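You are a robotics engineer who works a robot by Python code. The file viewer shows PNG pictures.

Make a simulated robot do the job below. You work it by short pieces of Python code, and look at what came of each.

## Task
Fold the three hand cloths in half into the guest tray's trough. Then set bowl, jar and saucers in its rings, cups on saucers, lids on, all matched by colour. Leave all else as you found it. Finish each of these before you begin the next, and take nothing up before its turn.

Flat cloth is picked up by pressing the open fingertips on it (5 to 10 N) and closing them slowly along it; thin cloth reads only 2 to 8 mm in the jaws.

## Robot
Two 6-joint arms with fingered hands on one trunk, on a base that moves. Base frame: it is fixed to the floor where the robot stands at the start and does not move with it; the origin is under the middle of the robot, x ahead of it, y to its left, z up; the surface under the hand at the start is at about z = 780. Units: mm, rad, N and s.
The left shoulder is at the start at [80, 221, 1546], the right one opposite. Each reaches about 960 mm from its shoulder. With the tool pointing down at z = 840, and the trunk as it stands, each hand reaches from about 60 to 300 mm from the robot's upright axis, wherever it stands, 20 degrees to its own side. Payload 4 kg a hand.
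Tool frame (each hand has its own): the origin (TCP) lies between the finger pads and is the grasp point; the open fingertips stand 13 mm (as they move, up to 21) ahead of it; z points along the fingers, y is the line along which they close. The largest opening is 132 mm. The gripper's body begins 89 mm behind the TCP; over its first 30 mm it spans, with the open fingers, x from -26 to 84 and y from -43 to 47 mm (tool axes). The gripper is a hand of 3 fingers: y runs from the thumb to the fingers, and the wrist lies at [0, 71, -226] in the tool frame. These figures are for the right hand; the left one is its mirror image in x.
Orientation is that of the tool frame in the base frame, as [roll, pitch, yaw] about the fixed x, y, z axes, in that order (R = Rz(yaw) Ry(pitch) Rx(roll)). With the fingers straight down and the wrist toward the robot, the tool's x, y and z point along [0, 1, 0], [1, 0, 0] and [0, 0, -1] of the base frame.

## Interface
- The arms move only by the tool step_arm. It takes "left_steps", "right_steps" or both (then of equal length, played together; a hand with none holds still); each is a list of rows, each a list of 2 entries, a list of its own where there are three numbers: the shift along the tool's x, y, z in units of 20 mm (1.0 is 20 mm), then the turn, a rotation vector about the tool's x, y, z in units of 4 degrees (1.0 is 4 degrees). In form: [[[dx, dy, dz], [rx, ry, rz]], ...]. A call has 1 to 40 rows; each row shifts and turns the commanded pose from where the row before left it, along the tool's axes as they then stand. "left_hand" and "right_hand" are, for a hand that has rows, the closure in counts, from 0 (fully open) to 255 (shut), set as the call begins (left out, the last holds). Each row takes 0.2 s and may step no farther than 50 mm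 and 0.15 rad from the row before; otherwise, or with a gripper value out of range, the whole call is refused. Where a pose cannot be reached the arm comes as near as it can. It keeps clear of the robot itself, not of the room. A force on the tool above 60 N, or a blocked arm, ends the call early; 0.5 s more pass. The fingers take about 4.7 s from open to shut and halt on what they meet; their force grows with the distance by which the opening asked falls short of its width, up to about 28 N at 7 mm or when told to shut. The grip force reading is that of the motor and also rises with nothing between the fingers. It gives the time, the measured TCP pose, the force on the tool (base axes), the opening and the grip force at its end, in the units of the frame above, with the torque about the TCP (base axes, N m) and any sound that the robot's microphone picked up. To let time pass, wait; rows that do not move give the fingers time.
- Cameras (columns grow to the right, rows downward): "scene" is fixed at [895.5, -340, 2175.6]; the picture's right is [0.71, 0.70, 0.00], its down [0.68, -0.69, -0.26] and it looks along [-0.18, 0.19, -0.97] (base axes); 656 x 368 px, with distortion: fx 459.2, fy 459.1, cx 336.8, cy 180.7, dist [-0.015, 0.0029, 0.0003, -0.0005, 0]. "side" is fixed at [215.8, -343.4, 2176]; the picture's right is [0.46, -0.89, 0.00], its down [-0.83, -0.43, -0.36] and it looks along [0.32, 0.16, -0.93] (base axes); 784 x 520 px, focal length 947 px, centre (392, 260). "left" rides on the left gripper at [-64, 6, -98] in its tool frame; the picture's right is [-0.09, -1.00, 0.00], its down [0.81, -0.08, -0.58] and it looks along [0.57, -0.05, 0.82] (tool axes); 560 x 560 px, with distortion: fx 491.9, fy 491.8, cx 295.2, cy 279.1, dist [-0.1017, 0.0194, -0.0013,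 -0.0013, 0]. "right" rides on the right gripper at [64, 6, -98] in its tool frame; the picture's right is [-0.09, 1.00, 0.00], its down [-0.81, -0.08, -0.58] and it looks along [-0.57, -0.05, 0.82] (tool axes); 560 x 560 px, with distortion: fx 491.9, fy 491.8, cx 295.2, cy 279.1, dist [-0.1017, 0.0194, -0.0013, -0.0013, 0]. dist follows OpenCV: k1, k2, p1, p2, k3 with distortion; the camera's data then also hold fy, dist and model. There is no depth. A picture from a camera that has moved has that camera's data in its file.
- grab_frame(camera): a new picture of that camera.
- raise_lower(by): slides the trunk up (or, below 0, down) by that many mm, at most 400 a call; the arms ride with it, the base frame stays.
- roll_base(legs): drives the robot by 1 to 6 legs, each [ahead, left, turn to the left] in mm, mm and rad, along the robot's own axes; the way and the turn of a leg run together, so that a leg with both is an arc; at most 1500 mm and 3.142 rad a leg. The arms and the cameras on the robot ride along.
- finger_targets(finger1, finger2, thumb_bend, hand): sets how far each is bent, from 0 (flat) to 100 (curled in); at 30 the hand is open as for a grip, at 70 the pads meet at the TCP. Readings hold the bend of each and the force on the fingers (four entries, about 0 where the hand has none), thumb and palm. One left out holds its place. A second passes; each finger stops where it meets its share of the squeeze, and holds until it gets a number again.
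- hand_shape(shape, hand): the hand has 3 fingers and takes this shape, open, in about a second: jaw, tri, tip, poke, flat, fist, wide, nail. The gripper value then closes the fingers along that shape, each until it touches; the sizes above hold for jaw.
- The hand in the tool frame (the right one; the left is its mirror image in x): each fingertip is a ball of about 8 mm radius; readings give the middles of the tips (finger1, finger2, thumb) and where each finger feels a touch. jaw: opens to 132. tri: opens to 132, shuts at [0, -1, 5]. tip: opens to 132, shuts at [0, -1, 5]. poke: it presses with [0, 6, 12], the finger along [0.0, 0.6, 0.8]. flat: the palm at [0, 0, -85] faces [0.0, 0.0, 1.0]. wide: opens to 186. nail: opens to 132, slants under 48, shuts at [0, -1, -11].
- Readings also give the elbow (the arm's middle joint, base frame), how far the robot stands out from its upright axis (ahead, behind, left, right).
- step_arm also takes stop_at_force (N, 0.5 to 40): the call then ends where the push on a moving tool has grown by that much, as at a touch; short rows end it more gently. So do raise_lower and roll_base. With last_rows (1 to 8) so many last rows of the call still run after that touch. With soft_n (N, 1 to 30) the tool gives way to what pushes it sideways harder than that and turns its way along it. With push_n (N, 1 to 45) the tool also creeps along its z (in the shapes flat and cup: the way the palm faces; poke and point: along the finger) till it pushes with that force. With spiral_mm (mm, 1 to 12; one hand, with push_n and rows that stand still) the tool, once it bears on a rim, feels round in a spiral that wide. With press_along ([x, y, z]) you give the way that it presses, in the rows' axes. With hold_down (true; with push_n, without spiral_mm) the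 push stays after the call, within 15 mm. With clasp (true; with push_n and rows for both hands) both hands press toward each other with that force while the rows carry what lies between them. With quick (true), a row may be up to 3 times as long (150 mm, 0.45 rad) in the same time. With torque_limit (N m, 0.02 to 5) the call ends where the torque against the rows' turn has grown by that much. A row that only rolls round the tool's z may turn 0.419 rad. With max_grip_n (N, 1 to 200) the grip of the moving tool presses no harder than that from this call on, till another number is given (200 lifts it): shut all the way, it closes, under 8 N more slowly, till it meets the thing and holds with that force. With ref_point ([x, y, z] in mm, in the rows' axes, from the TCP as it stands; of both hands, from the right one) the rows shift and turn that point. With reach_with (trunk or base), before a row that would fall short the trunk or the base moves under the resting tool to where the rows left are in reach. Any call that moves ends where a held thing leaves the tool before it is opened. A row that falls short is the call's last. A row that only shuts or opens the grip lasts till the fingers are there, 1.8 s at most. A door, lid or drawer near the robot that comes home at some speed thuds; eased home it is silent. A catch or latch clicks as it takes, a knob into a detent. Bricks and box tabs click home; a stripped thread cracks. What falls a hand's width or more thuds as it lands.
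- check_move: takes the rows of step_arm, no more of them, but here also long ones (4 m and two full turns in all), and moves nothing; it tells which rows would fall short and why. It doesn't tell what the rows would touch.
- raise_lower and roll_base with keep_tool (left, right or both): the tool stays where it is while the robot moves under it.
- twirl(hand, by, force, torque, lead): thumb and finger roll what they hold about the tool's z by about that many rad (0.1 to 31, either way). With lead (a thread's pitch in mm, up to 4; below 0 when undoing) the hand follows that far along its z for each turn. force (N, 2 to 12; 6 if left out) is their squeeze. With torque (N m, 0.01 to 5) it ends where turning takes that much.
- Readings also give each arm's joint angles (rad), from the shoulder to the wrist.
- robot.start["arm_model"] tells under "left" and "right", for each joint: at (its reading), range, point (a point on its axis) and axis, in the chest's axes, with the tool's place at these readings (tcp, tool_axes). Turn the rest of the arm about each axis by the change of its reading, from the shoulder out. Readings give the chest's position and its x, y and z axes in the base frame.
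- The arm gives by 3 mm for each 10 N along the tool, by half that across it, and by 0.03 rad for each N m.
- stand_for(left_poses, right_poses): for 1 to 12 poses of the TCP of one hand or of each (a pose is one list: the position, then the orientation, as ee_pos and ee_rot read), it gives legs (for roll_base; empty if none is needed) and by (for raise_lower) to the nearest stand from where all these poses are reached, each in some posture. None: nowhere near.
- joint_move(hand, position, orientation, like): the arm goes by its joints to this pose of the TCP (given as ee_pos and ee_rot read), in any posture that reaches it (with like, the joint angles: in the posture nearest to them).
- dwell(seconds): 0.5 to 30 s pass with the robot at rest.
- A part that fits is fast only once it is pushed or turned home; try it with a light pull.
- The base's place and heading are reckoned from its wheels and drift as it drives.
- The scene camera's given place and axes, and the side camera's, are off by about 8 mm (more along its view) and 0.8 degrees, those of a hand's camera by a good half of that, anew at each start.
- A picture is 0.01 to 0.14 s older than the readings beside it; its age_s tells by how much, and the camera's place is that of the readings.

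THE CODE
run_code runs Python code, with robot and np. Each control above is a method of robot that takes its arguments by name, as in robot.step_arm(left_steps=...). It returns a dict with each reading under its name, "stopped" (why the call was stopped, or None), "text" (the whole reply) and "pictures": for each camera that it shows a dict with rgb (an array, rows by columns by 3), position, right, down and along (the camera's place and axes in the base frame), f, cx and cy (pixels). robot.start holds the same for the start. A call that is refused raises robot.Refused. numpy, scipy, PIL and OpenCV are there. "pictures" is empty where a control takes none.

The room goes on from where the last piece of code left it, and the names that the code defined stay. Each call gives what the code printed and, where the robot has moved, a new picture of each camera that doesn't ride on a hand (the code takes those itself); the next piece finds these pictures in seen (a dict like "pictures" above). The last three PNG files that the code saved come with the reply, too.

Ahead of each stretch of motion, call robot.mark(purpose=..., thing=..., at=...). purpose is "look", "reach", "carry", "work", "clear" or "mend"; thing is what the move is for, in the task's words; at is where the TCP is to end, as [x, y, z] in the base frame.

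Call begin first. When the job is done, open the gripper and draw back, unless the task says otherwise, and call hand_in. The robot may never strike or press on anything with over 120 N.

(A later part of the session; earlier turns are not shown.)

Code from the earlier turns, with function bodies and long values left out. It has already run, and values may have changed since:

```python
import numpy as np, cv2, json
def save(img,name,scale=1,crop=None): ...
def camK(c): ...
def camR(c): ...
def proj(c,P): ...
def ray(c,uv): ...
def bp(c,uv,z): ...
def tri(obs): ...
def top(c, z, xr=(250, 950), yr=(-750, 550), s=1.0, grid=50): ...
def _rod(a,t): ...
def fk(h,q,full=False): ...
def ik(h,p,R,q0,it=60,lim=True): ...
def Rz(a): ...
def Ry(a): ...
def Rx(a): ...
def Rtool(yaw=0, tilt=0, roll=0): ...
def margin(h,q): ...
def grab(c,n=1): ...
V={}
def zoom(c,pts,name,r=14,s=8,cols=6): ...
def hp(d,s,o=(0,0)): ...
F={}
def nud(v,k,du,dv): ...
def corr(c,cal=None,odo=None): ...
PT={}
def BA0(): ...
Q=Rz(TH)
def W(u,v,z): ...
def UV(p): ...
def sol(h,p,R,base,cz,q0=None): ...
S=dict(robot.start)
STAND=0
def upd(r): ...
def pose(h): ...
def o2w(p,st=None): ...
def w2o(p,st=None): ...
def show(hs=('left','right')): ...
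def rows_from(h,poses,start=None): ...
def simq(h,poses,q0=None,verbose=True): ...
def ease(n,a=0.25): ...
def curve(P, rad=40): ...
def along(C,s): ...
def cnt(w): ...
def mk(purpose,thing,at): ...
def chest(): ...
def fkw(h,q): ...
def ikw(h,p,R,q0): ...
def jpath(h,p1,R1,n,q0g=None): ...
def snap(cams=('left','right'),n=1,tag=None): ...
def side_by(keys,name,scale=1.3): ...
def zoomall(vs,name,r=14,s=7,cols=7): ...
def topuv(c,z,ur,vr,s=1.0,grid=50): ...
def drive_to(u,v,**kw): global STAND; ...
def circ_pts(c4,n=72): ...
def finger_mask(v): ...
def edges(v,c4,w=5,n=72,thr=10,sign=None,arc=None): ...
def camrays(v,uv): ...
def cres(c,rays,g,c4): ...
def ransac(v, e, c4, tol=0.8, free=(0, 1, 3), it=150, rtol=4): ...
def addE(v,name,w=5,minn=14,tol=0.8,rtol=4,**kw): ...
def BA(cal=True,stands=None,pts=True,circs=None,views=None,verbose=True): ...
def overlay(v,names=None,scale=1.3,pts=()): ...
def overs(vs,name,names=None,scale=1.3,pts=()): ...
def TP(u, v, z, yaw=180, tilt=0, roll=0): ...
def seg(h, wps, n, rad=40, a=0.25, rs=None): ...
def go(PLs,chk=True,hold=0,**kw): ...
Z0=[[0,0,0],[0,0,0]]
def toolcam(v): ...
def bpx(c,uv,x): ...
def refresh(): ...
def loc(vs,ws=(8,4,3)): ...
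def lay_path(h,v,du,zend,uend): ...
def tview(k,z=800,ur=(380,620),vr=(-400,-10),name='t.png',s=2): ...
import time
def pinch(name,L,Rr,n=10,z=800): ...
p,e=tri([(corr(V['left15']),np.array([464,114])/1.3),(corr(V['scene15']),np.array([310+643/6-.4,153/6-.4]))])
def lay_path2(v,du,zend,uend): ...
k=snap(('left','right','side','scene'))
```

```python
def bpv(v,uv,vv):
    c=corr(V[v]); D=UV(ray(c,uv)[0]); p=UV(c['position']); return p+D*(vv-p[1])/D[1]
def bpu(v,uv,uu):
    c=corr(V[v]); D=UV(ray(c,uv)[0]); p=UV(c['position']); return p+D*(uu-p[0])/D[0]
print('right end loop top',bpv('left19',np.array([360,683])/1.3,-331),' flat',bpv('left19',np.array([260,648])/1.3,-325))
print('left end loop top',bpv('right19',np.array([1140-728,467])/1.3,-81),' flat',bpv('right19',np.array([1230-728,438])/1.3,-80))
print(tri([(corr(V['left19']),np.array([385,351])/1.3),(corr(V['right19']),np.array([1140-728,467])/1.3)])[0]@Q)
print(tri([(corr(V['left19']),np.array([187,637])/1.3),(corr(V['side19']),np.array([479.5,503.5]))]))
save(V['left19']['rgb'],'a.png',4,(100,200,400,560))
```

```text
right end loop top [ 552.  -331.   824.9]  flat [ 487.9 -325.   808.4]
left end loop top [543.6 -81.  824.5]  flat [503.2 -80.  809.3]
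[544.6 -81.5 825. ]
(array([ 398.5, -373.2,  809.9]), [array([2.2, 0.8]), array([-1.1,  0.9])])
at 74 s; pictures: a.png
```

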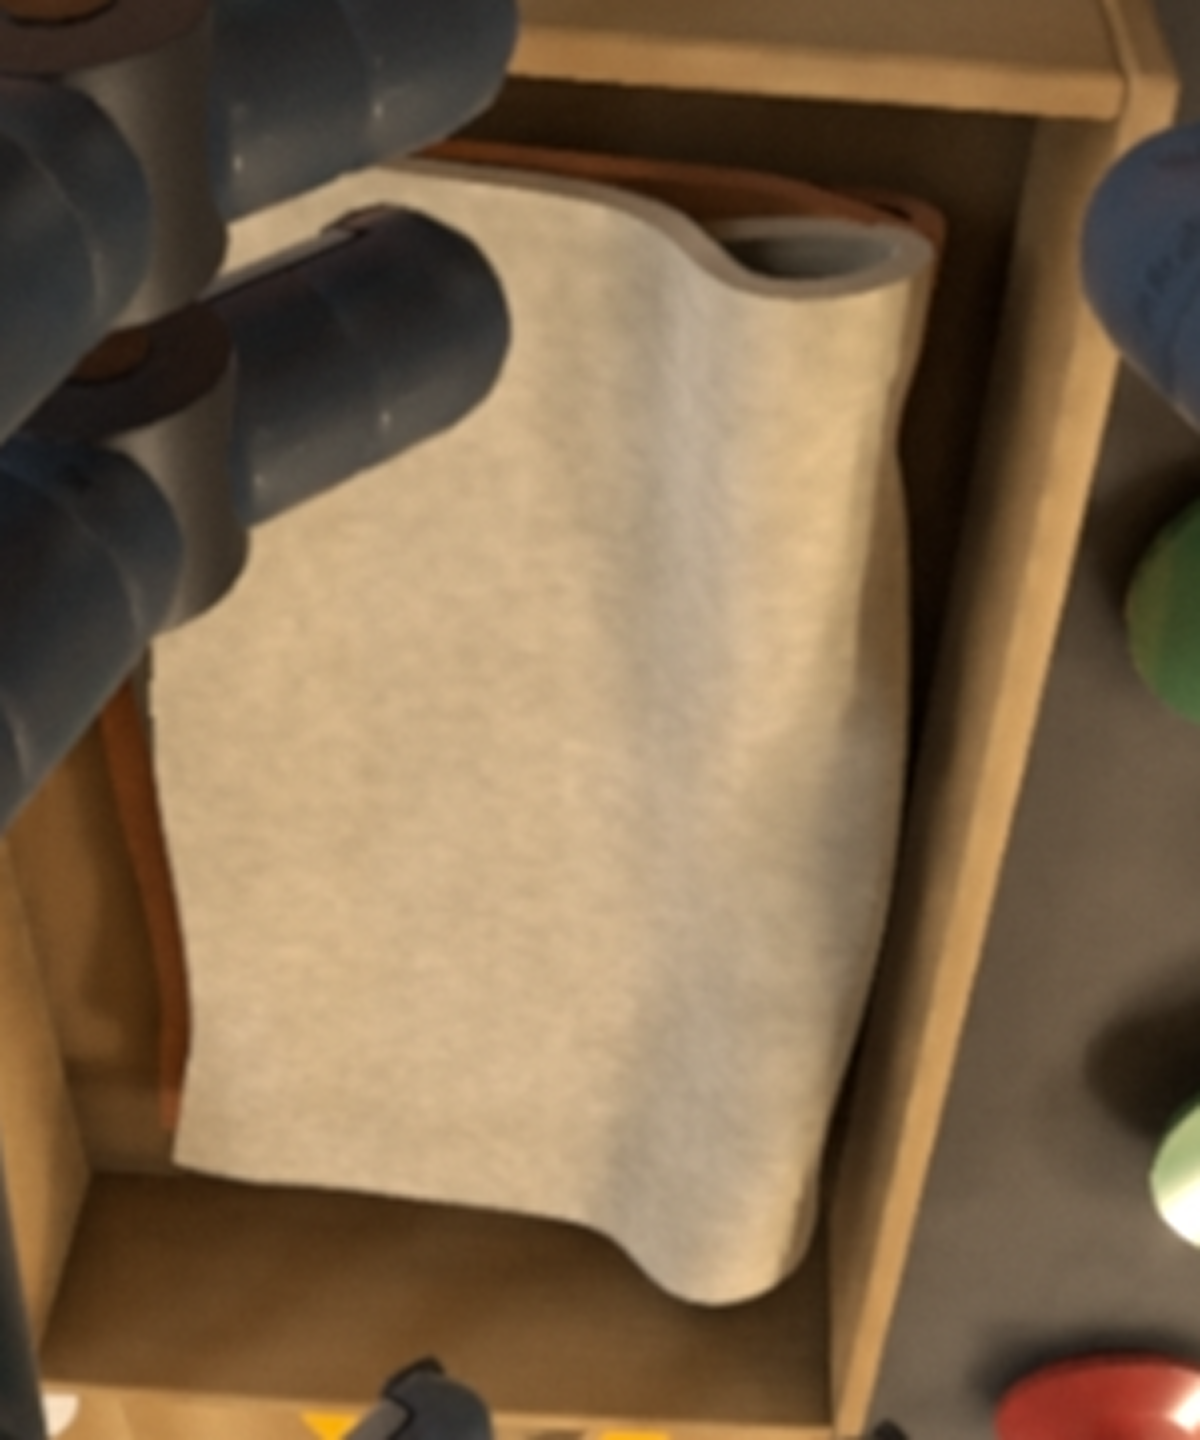

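```python
mk('reach','teal hand cloth',W(676,510,900))
drive_to(5,405); time.sleep(0.5); show()
go({'left':seg('left',[TP(668,512,905)],9),'right':seg('right',[TP(666,322,905)],9)},left_hand=cnt(58),right_hand=cnt(58)); show()
k=snap(('left','right','side','scene'))
overs(k[:2],'a.png',pts=[PT[x] for x in PT if x in('tNL','tNR','tFL','tFR','kY')])
```

```text
leg [ 17.1 558.4] 0.0
STOPPED: stopped in leg 1: the robot was blocked (the scanner: something stands in the base's way); the commanded pose is now the measured one
t 82.0 base [60.5, 379.4, -0.133] chest [64.1, 381.9, 1449.6]
left p [619.4 446.6 924.3] uv [555.5 529.3 924.3] rot [3.142, -0.004, -1.716] F [0.0, 0.6, -0.7] M [-0.11, -0.01, -0.01] gap 37.4 grip 0.1
    ff [0.1, 0.0, 0.0, 0.0, 0.0, 0.0] tips [[-12.1, 26.3, 5.4], [11.6, 26.0, 4.3], [0.3, -28.5, 3.5]] q [-0.206, 0.07, 0.0, 1.826, -0.129, -1.206, -2.944]
right p [590.9 258.  924.5] uv [553.6 338.5 924.5] rot [3.138, -0.004, -1.71] F [-0.2, 0.5, -0.1] M [-0.07, -0.03, -0.02] gap 36.1 grip 0.1
    ff [0.0, 0.1, 0.0, 0.0, 0.0, 0.0] tips [[11.2, 26.4, 5.9], [-12.0, 27.2, 5.6], [0.3, -27.3, 3.8]] q [-0.408, 0.133, 0.0, 1.749, -0.279, -1.241, -2.723]
t 84.8 base [60.5, 379.5, -0.133] chest [65.4, 381.7, 1449.6]
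left p [728.4 413.5 905. ] uv [668.  511.7 905. ] rot [3.142, -0.004, -1.716] F [-0.4, 0.7, -0.8] M [-0.12, -0.09, 0.0] gap 57.0 grip 0.0
    ff [0.0, 0.1, 0.1, 0.0, 0.0, 0.0] tips [[-12.1, 35.8, 4.7], [12.1, 36.2, 5.1], [0.4, -38.0, 4.6]] q [-0.195, 0.367, 0.0, 1.372, -0.133, -1.049, -2.93]
right p [700.2 225.2 905. ] uv [666.4 321.3 905. ] rot [3.138, -0.004, -1.71] F [-0.7, 0.1, 0.2] M [-0.03, -0.1, -0.01] gap 57.4 grip 0.2
    ff [0.1, 0.1, 0.1, 0.0, 0.0, 0.1] tips [[12.2, 37.0, 5.0], [-12.1, 36.6, 4.8], [0.7, -37.2, 4.6]] q [-0.293, 0.394, 0.0, 1.328, -0.222, -1.059, -2.801]
views ['left20', 'right20', 'side20', 'scene20']
at 85 s; pictures: scene, side, a.png
```

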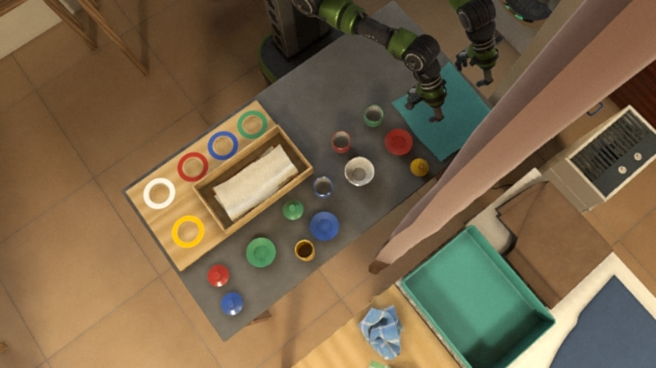

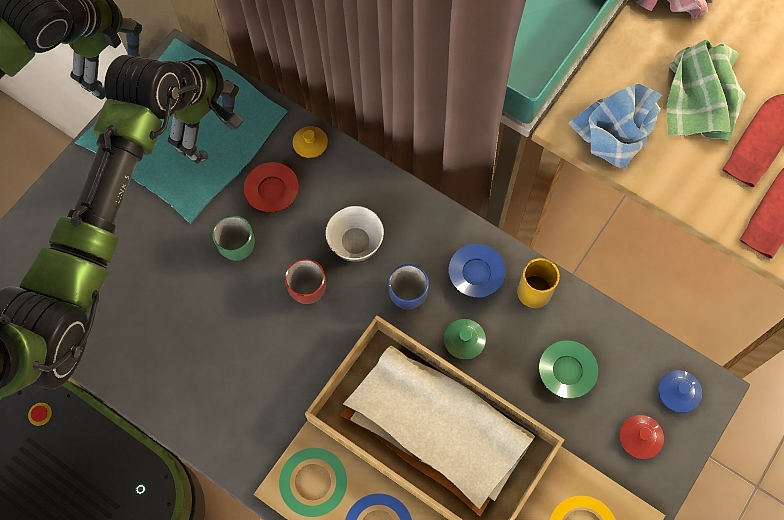

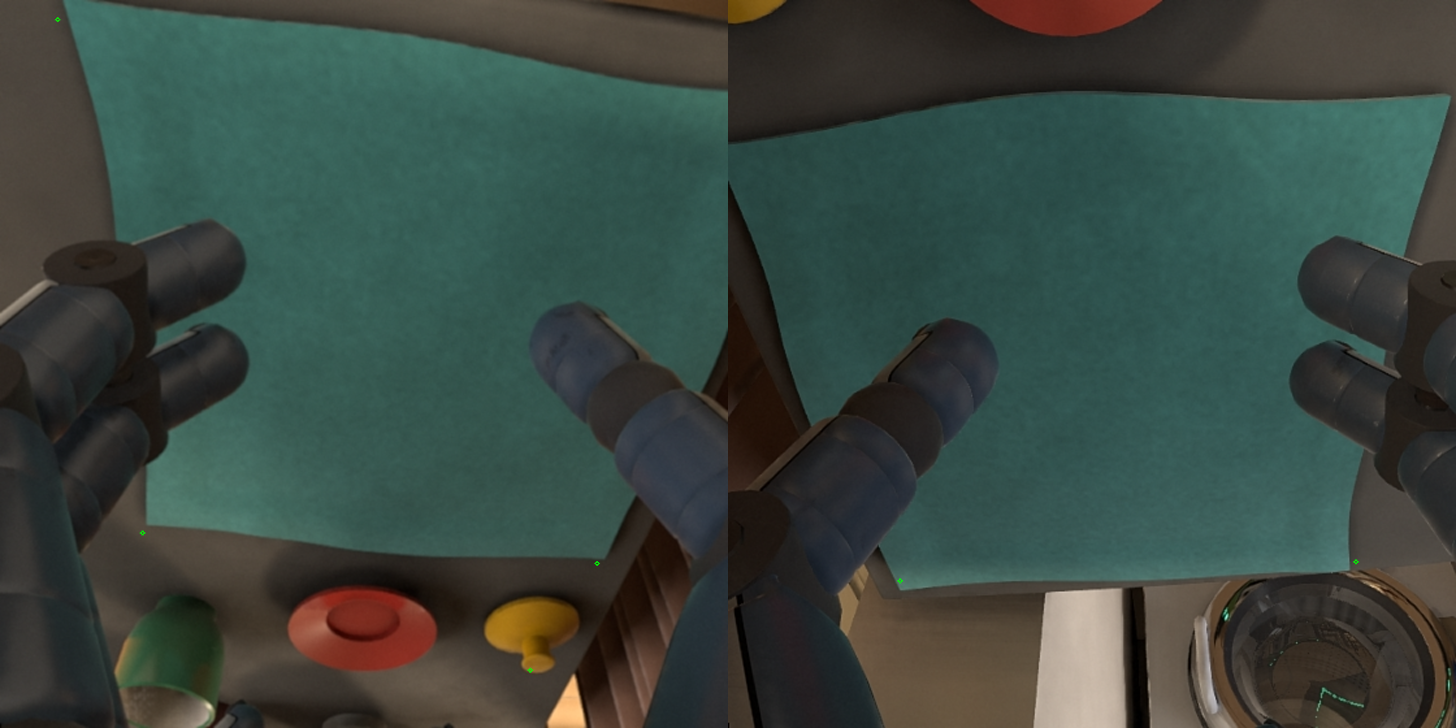

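```python
F['left20']=hp(dict(tNR=(146,524),tFR=(605,559),kY=(538,663.5)),1.3)
F['right20']=hp(dict(tNR=(1450-728,94),tFL=(902-728,589),tNL=(1350-728,570)),1.3)
BA(cal=False,stands=[STAND],pts=False,circs=[],views=['left20','right20'])
for v in ('left20','right20'): print(v,[(k,(proj(corr(V[v]),PT[k])[0]-F[v][k])) for k in F[v]])
show()
pinch('teal hand cloth',(677,510.2),(674,320.2))
k=snap(('left','right','side','scene')); side_by(k[:2],'a.png'); tview(k[2:],784,(520,850),(240,600))
```

```text
cost 6.1 n 15
odo 5 [-0.9 -3.7] 0.09
left20 [('tNR', array([-0.1,  0.6])), ('tFR', array([ 0.6, -3.4])), ('kY', array([ 0.2, -0.2]))]
right20 [('tNR', array([1.2, 0.2])), ('tFL', array([-1.4, -0.2])), ('tNL', array([ 0.1, -0.6]))]
t 84.8 base [60.5, 379.5, -0.133] chest [65.4, 381.7, 1449.6]
left p [728.4 413.5 905. ] uv [665.8 504.6 905. ] rot [3.142, -0.004, -1.716] F [-0.4, 0.7, -0.8] M [-0.12, -0.09, 0.0] gap 57.0 grip 0.0
    ff [0.0, 0.1, 0.1, 0.0, 0.0, 0.0] tips [[-12.1, 35.8, 4.7], [12.1, 36.2, 5.1], [0.4, -38.0, 4.6]] q [-0.195, 0.367, 0.0, 1.372, -0.133, -1.049, -2.93]
right p [700.2 225.2 905. ] uv [663.4 314.2 905. ] rot [3.138, -0.004, -1.71] F [-0.7, 0.1, 0.2] M [-0.03, -0.1, -0.01] gap 57.4 grip 0.2
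    ff [0.1, 0.1, 0.1, 0.0, 0.0, 0.1] tips [[12.2, 37.0, 5.0], [-12.1, 36.6, 4.8], [0.7, -37.2, 4.6]] q [-0.293, 0.394, 0.0, 1.328, -0.222, -1.059, -2.801]
t 87.6 base [60.5, 379.5, -0.133] chest [65.5, 381.7, 1449.6]
left p [740.5 417.2 800.2] uv [677.3 509.9 800.2] rot [3.131, 0.002, -1.707] F [-0.2, 0.7, -0.6] M [-0.1, -0.05, 0.0] gap 57.0 grip 0.2
    ff [0.0, 0.0, 0.0, 0.1, 0.0, 0.0] tips [[-12.1, 35.8, 4.7], [12.1, 36.2, 5.1], [0.4, -38.0, 4.6]] q [-0.185, 0.449, 0.0, 0.937, -0.18, -0.712, -2.866]
right p [712.2 231.  799.7] uv [674.5 321.6 799.7] rot [3.14, 0.004, -1.71] F [0.1, -0.1, 0.1] M [0.03, 0.02, 0.01] gap 57.4 grip 0.0
    ff [0.0, 0.0, 0.0, 0.0, 0.0, 0.0] tips [[12.2, 37.0, 5.0], [-12.1, 36.6, 4.8], [0.7, -37.2, 4.6]] q [-0.297, 0.487, 0.0, 0.874, -0.297, -0.707, -2.674]
t 88.8 base [60.5, 379.5, -0.133] chest [63.0, 381.9, 1449.7]
left p [740.8 417.  796.9] uv [677.7 509.8 796.9] rot [3.136, 0.003, -1.704] F [-0.7, 1.8, 7.9] M [-0.01, -0.13, -0.05] gap 57.1 grip 0.1
    ff [0.1, 0.0, 0.0, 0.1, 0.0, 0.0] tips [[-12.8, 36.7, 5.2], [12.3, 36.8, 5.5], [0.2, -36.9, 4.2]] q [-0.185, 0.459, 0.0, 0.908, -0.19, -0.689, -2.854]
right p [712.4 231.1 796.6] uv [674.7 321.7 796.6] rot [3.138, 0.004, -1.71] F [-1.4, -1.5, 7.0] M [0.0, 0.13, 0.04] gap 57.7 grip 0.1
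    ff [0.0, 0.1, 0.0, 0.0, 0.1, 0.0] tips [[12.2, 37.0, 5.0], [-12.1, 36.6, 4.8], [0.7, -37.2, 4.6]] q [-0.297, 0.501, 0.0, 0.836, -0.304, -0.686, -2.667]
t 94.4 base [60.5, 379.5, -0.133] chest [62.6, 382.0, 1449.6]
left p [740.1 416.5 794.9] uv [677.  509.2 794.9] rot [3.135, 0.002, -1.702] F [-3.4, 1.1, 7.1] M [-0.05, -0.14, -0.02] gap 15.6 grip 28.2
    ff [0.0, 0.0, 0.0, 0.1, 0.0, 0.0] tips [[-12.1, 9.4, 3.1], [11.8, 9.3, 3.3], [0.2, -8.2, -0.7]] q [-0.187, 0.463, 0.0, 0.895, -0.194, -0.682, -2.847]
right p [712.5 231.5 794.9] uv [674.8 322.2 794.9] rot [3.14, 0.005, -1.712] F [-0.4, 0.5, 7.6] M [0.11, 0.15, -0.02] gap 15.7 grip 27.7
    ff [0.1, 0.1, 0.1, 0.0, 0.0, 0.1] tips [[12.5, 17.1, 3.2], [-11.4, 16.1, 4.4], [0.0, -1.1, -2.3]] q [-0.297, 0.504, 0.0, 0.824, -0.305, -0.677, -2.662]
views ['left21', 'right21', 'side21', 'scene21']
at 94 s; pictures: scene, side, a.png, t.png
```

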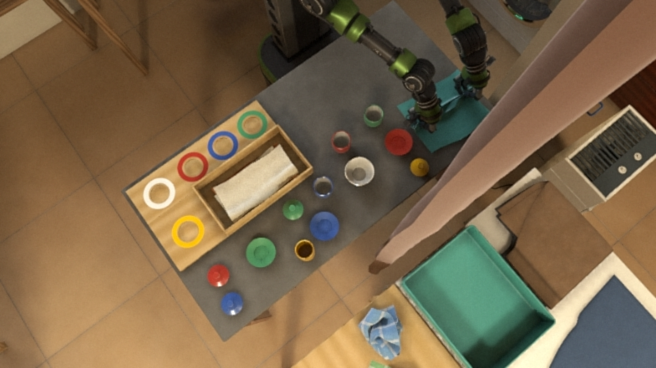

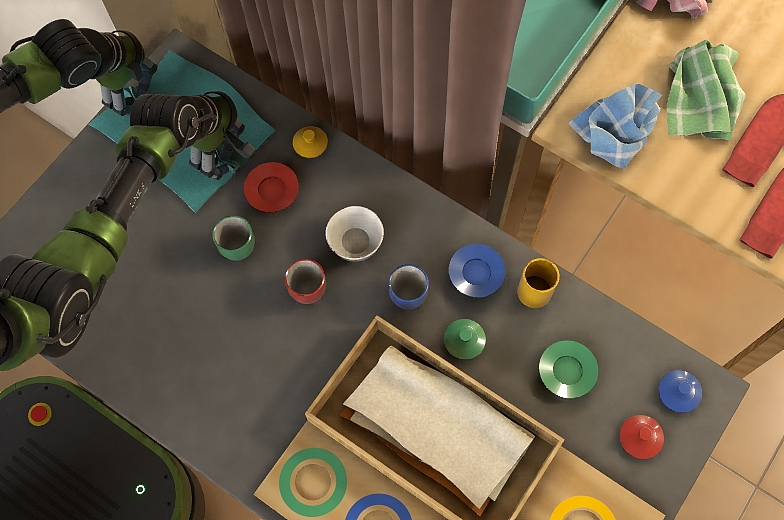

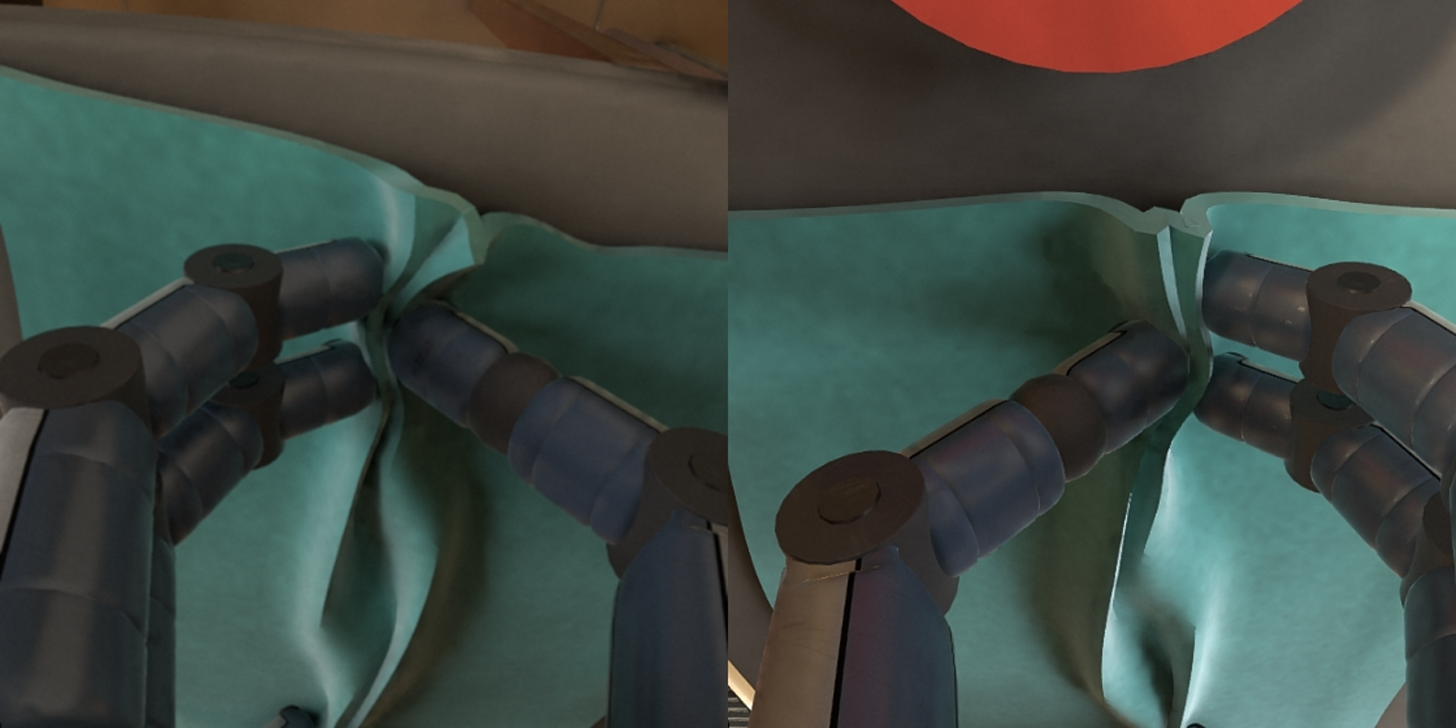

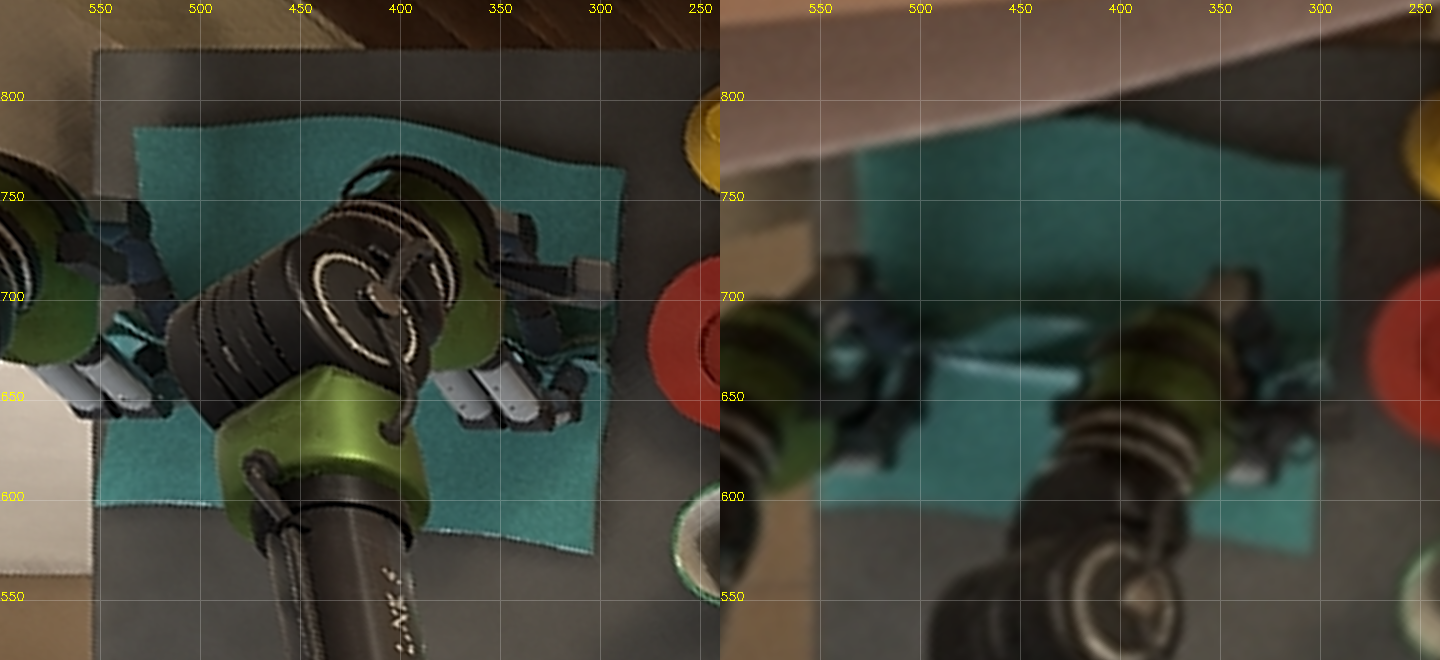

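```python
mk('carry','teal hand cloth',W(380,510,958))
go({'left':seg('left',[TP(675,509.2,945),TP(380,514,958)],30,rad=70,a=0.2),'right':seg('right',[TP(673,322.2,945),TP(380,326,958)],30,rad=70,a=0.2)}); show()
k=snap(('left','right','side','scene')); side_by(k[:2],'b.png')
if min(S['left_gripper_force'],S['right_gripper_force'])>20 and min(S['left_finger_gap'],S['right_finger_gap'])>5:
    mk('carry','teal hand cloth',W(366,-45,955))
    drive_to(-6,-175); time.sleep(0.8); show()
    k=snap(('left','right','side','scene'))
    loc([(k[0],'GRWY'),(k[1],'BR')],ws=(14,6,3))
    overs(k[:2],'a.png'); show()
```

```text
t 100.7 base [60.5, 379.5, -0.133] chest [62.1, 382.1, 1449.6]
left p [445.3 461.3 955.7] uv [378.9 513.6 955.7] rot [3.136, 0.0, -1.703] F [-0.5, -3.5, -0.3] M [0.02, 0.0, 0.0] gap 12.0 grip 27.3
    ff [0.0, 0.1, 0.1, 0.1, 0.0, 0.0] tips [[-11.6, 9.8, 4.1], [11.8, 8.2, 3.3], [-0.1, -9.5, -0.1]] q [-0.394, -0.346, 0.0, 2.316, -0.257, -1.323, -2.768]
right p [420.4 273.8 955.4] uv [379.6 324.5 955.4] rot [3.136, 0.0, -1.703] F [0.7, 3.2, 0.2] M [0.07, 0.05, -0.02] gap 14.0 grip 27.7
    ff [0.1, 0.0, 0.1, 0.0, 0.0, 0.1] tips [[12.5, 16.1, 3.1], [-11.4, 16.1, 4.4], [-0.5, -0.7, -0.7]] q [-0.632, -0.248, 0.0, 2.239, -0.393, -1.412, -2.564]
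views ['left22', 'right22', 'side22', 'scene22']
leg [ -16.4 -555.3] 0.0
t 104.3 base [-29.0, -174.6, -0.14] chest [-27.9, -178.4, 1449.7]
left p [356.1 -99.2 955.7] uv [366.5 -53.8 955.7] rot [3.14, 0.007, -1.71] F [-1.2, -2.9, -1.4] M [-0.05, -0.14, -0.03] gap 12.0 grip 28.4
    ff [0.0, 0.0, 0.0, 0.0, 0.1, 0.0] tips [[-11.6, 9.8, 4.1], [11.8, 8.2, 3.3], [-0.1, -9.5, -0.1]] q [-0.396, -0.349, 0.0, 2.316, -0.26, -1.318, -2.768]
right p [ 329.6 -286.2  955.9] uv [ 365.6 -242.7  955.9] rot [3.136, 0.004, -1.71] F [0.5, 3.0, -0.6] M [0.03, 0.02, -0.04] gap 14.0 grip 28.2
    ff [0.0, 0.1, 0.1, 0.1, 0.0, 0.0] tips [[12.5, 16.1, 3.1], [-11.4, 16.1, 4.4], [-0.5, -0.7, -0.7]] q [-0.635, -0.246, 0.0, 2.239, -0.394, -1.415, -2.562]
views ['left23', 'right23', 'side23', 'scene23']
cost 30.5 n 434
odo 6 [0.5 4.7] 0.43
t 104.3 base [-29.0, -174.6, -0.14] chest [-27.9, -178.4, 1449.7]
left p [356.1 -99.2 955.7] uv [365.1 -43.1 955.7] rot [3.14, 0.007, -1.71] F [-1.2, -2.9, -1.4] M [-0.05, -0.14, -0.03] gap 12.0 grip 28.4
    ff [0.0, 0.0, 0.0, 0.0, 0.1, 0.0] tips [[-11.6, 9.8, 4.1], [11.8, 8.2, 3.3], [-0.1, -9.5, -0.1]] q [-0.396, -0.349, 0.0, 2.316, -0.26, -1.318, -2.768]
right p [ 329.6 -286.2  955.9] uv [ 365.3 -232.   955.9] rot [3.136, 0.004, -1.71] F [0.5, 3.0, -0.6] M [0.03, 0.02, -0.04] gap 14.0 grip 28.2
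    ff [0.0, 0.1, 0.1, 0.1, 0.0, 0.0] tips [[12.5, 16.1, 3.1], [-11.4, 16.1, 4.4], [-0.5, -0.7, -0.7]] q [-0.635, -0.246, 0.0, 2.239, -0.394, -1.415, -2.562]
at 105 s; pictures: scene, side, b.png, a.png
```

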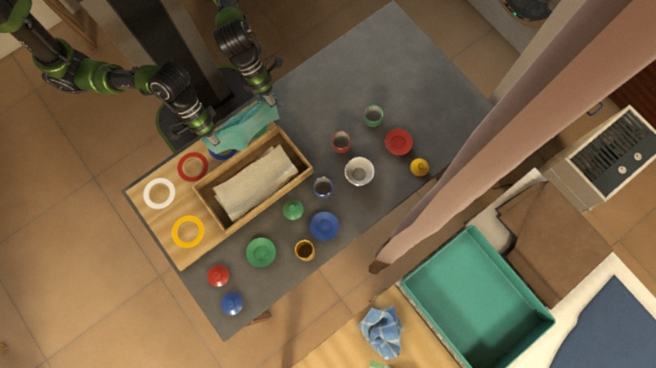

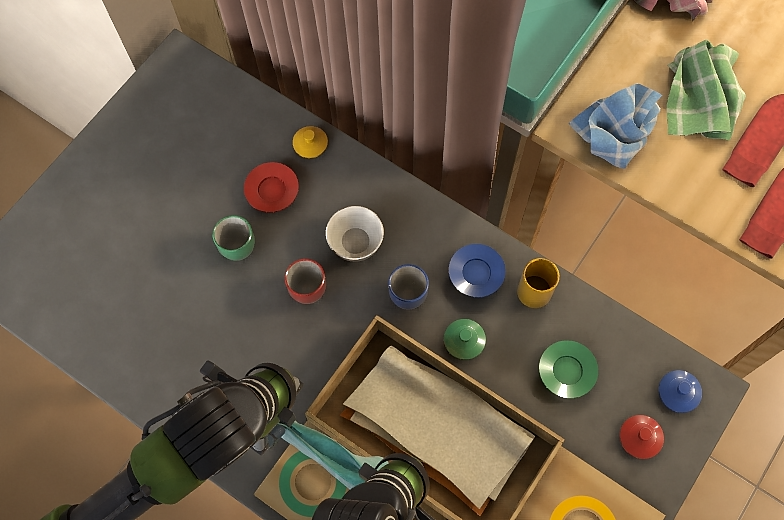

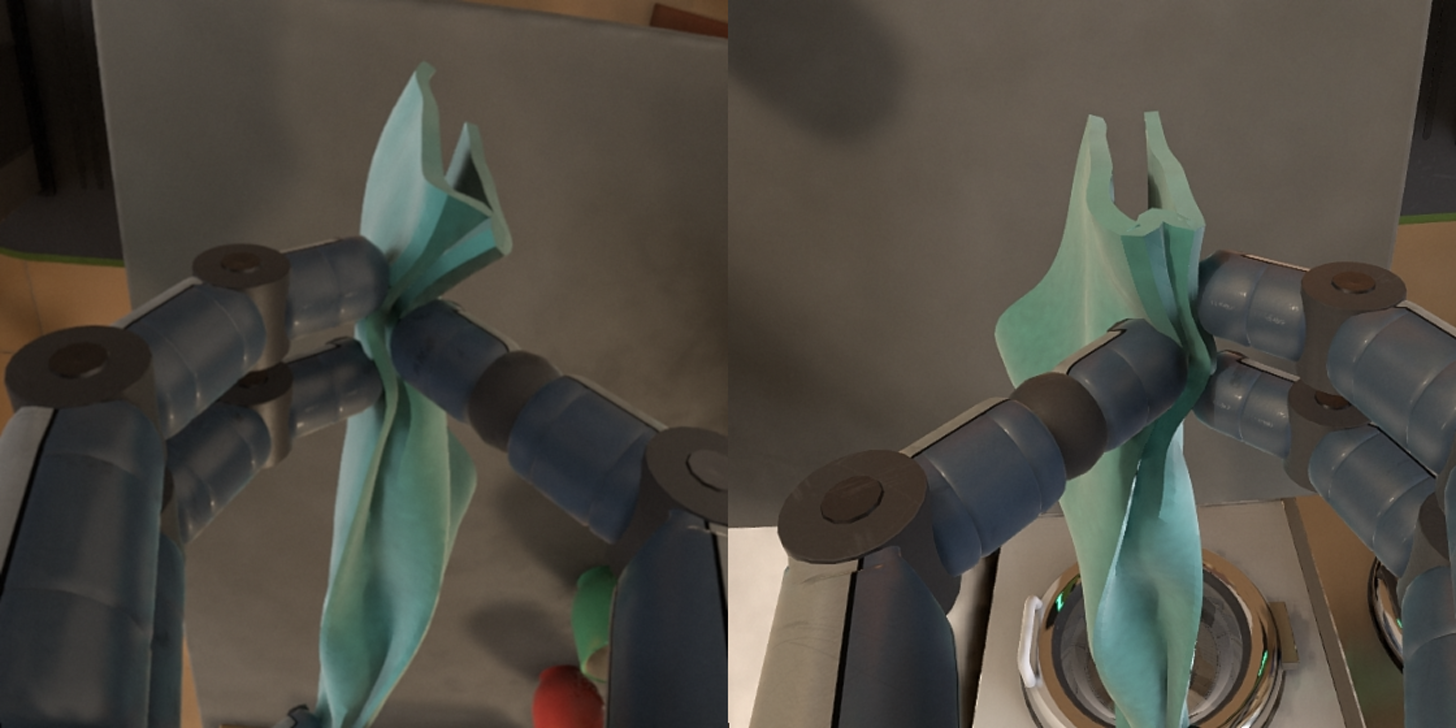

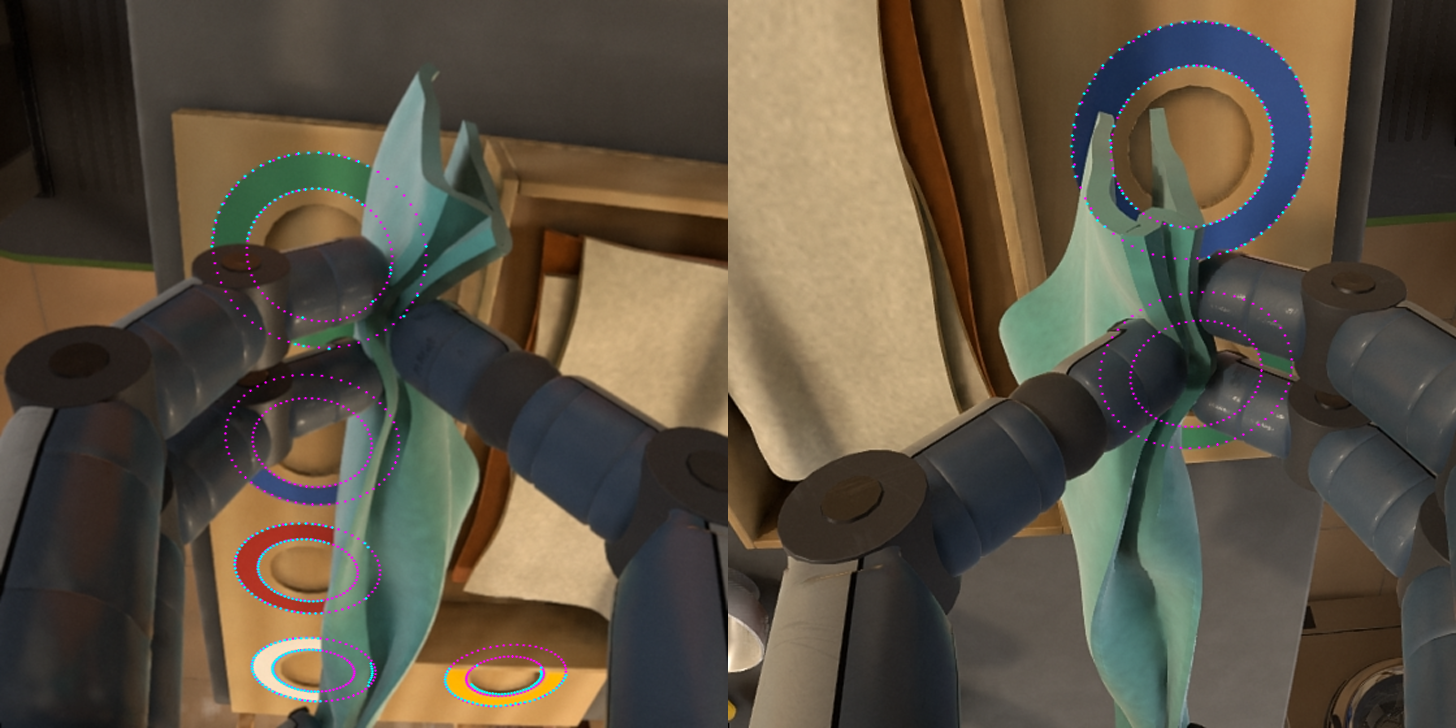

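```python
def lay_path3(v,du,zend,uend):
    return [TP(354+du,v+22,945),TP(362+du,v,922),TP(440+du,v,897,tilt=-6),TP(490+du,v,868,tilt=-12),TP(uend+du,v,zend,tilt=-16)]
mk('carry','teal hand cloth',W(528,-111,846))
go({'left':seg('left',lay_path3(-111,0,846,528),32,rad=25,a=0.15),'right':seg('right',lay_path3(-299.5,4,846,528),32,rad=25,a=0.15)})
show()
k=snap(('left','right','side','scene')); side_by(k[:2],'a.png'); tview(k[2:],815)
```

```text
t 112.2 base [-29.0, -174.5, -0.14] chest [-24.3, -174.3, 1449.6]
left p [ 508.7 -188.4  845.6] uv [ 528.8 -109.8  845.6] rot [2.862, -0.003, -1.715] F [-1.8, -1.4, -0.5] M [-0.06, -0.23, -0.02] gap 11.5 grip 27.6
    ff [0.0, 0.0, 0.1, 0.0, 0.0, 0.0] tips [[-11.6, 9.8, 4.1], [12.1, 7.7, 4.1], [-0.4, -8.4, 0.2]] q [-0.346, 0.248, 0.0, 1.398, -0.141, -1.248, -2.782]
right p [ 486.  -374.1  845.8] uv [ 532.6 -296.9  845.8] rot [2.862, 0.002, -1.718] F [-0.3, 1.6, 0.7] M [0.01, -0.08, -0.04] gap 12.0 grip 28.3
    ff [0.0, 0.0, 0.1, 0.0, 0.0, 0.0] tips [[11.5, 16.0, 4.7], [-13.0, 16.0, 4.7], [-0.5, -0.7, -0.7]] q [-0.204, 0.206, 0.0, 1.457, -0.089, -1.25, -2.918]
views ['left24', 'right24', 'side24', 'scene24']
at 112 s; pictures: scene, side, a.png, t.png
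```

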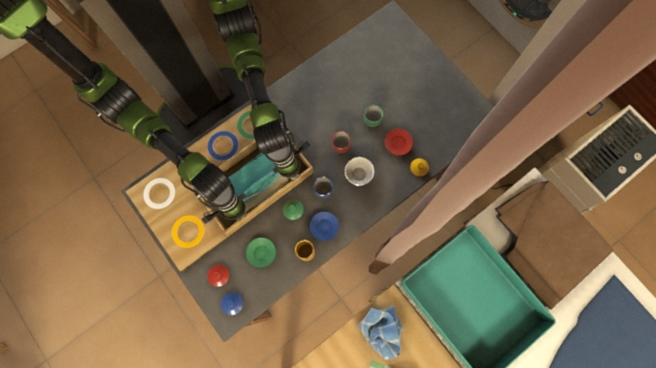

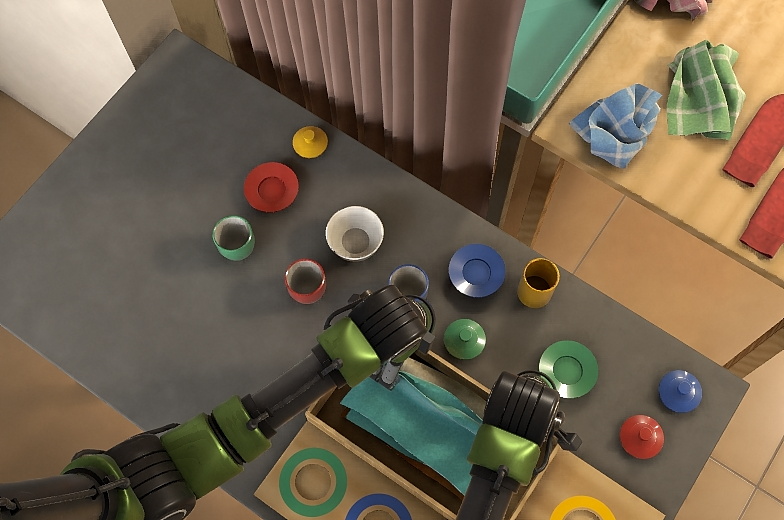

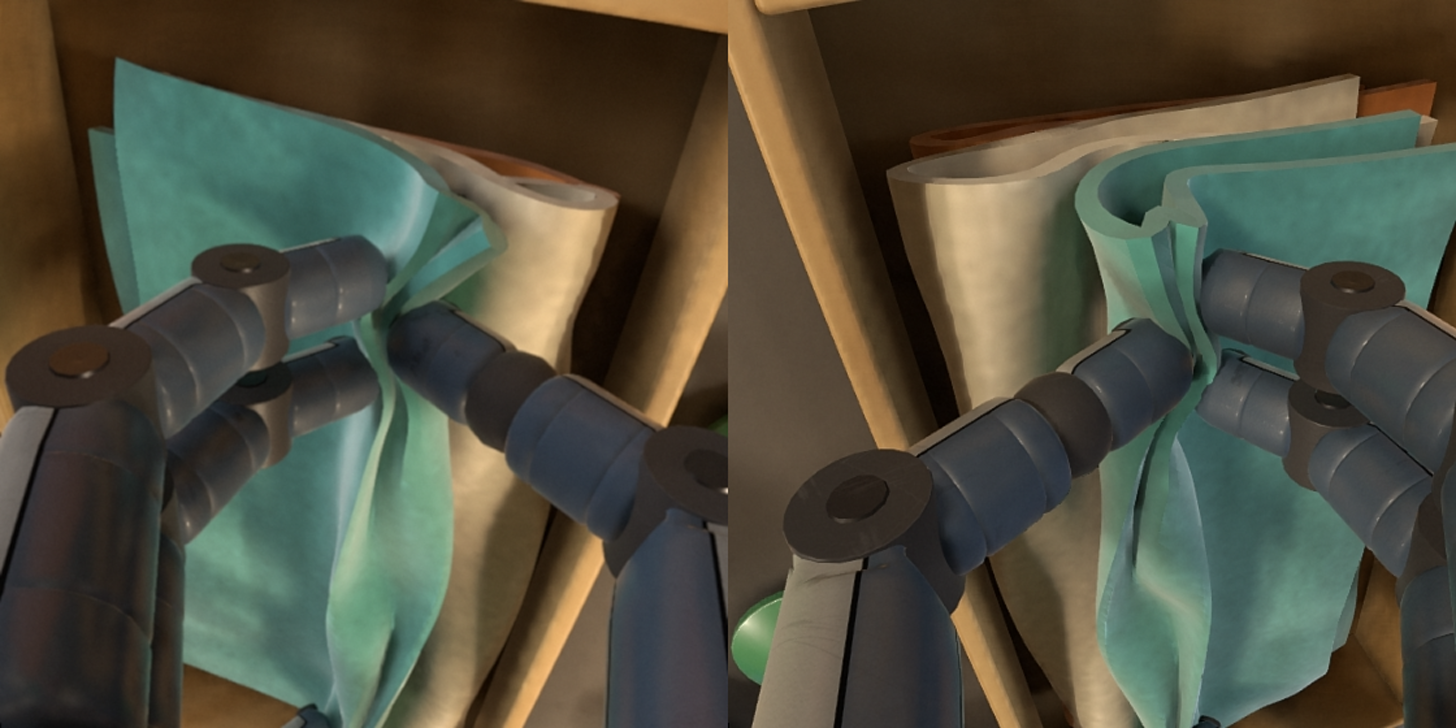

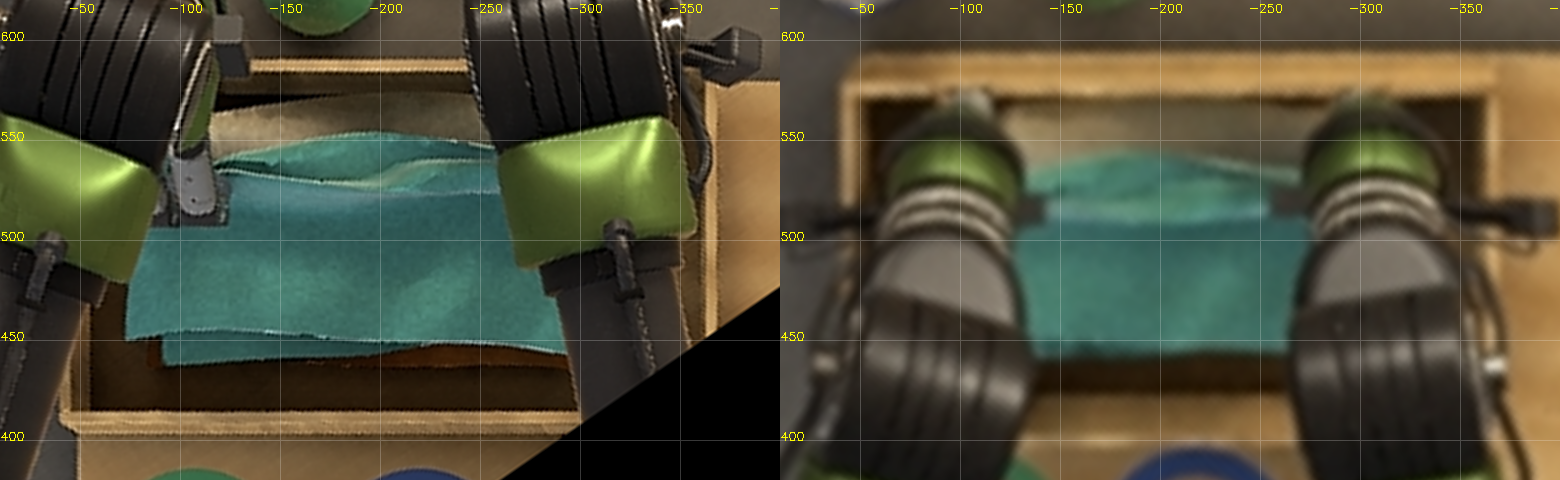

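```python
mk('clear','teal hand cloth',W(540,-100,935))
upd(robot.step_arm(left_steps=[Z0]*5,right_steps=[Z0]*5,left_hand=cnt(40),right_hand=cnt(40))); show()
k=snap(); side_by(k,'b.png')
go({'left':seg('left',[TP(540,-110,890,tilt=-12),TP(545,-60,945)],11,rad=30),'right':seg('right',[TP(544,-297,890,tilt=-12),TP(548,-297,945)],11,rad=30)}); show()
k=snap(('left','right','side','scene')); side_by(k[:2],'a.png'); tview(k[2:],818)
```

```text
t 114.0 base [-29.0, -174.5, -0.14] chest [-24.4, -174.3, 1449.6]
left p [ 508.6 -188.2  845.8] uv [ 528.7 -109.6  845.8] rot [2.862, -0.003, -1.713] F [-1.6, 0.1, -0.3] M [-0.04, -0.25, 0.0] gap 39.9 grip 0.0
    ff [0.1, 0.0, 0.0, 0.0, 0.0, 0.0] tips [[-12.0, 27.6, 6.4], [12.6, 28.0, 5.0], [-0.5, -28.8, 3.7]] q [-0.346, 0.248, 0.0, 1.398, -0.143, -1.248, -2.78]
right p [ 486.  -374.4  846.1] uv [ 532.6 -297.2  846.1] rot [2.862, 0.002, -1.716] F [-0.7, -0.1, 0.9] M [0.01, -0.13, -0.02] gap 40.9 grip 0.1
    ff [0.0, 0.0, 0.0, 0.1, 0.1, 0.0] tips [[11.9, 27.9, 5.4], [-12.1, 28.2, 4.9], [-0.4, -29.3, 4.2]] q [-0.204, 0.206, 0.0, 1.457, -0.089, -1.25, -2.92]
views ['left25', 'right25']
t 116.7 base [-29.0, -174.5, -0.14] chest [-24.9, -174.0, 1449.6]
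left p [ 532.3 -140.5  944.7] uv [545.4 -59.1 944.7] rot [3.138, 0.0, -1.712] F [-0.5, 1.0, -0.5] M [-0.16, -0.11, -0.02] gap 39.9 grip 0.2
    ff [0.0, 0.1, 0.0, 0.0, 0.0, 0.0] tips [[-12.0, 27.6, 6.4], [12.6, 28.0, 5.0], [-0.5, -28.8, 3.7]] q [-0.271, 0.115, 0.0, 1.831, -0.178, -1.271, -2.882]
right p [ 500.6 -376.1  945. ] uv [ 547.3 -296.8  945. ] rot [-3.138, -0.007, -1.712] F [0.1, -0.1, -0.5] M [0.01, -0.01, -0.02] gap 40.9 grip 0.1
    ff [0.1, 0.0, 0.0, 0.0, 0.1, 0.1] tips [[11.9, 27.9, 5.4], [-12.1, 28.2, 4.9], [-0.4, -29.3, 4.2]] q [-0.234, 0.105, 0.0, 1.843, -0.164, -1.264, -2.915]
views ['left26', 'right26', 'side26', 'scene26']
at 117 s; pictures: scene, side, b.png, a.png, t.png
```

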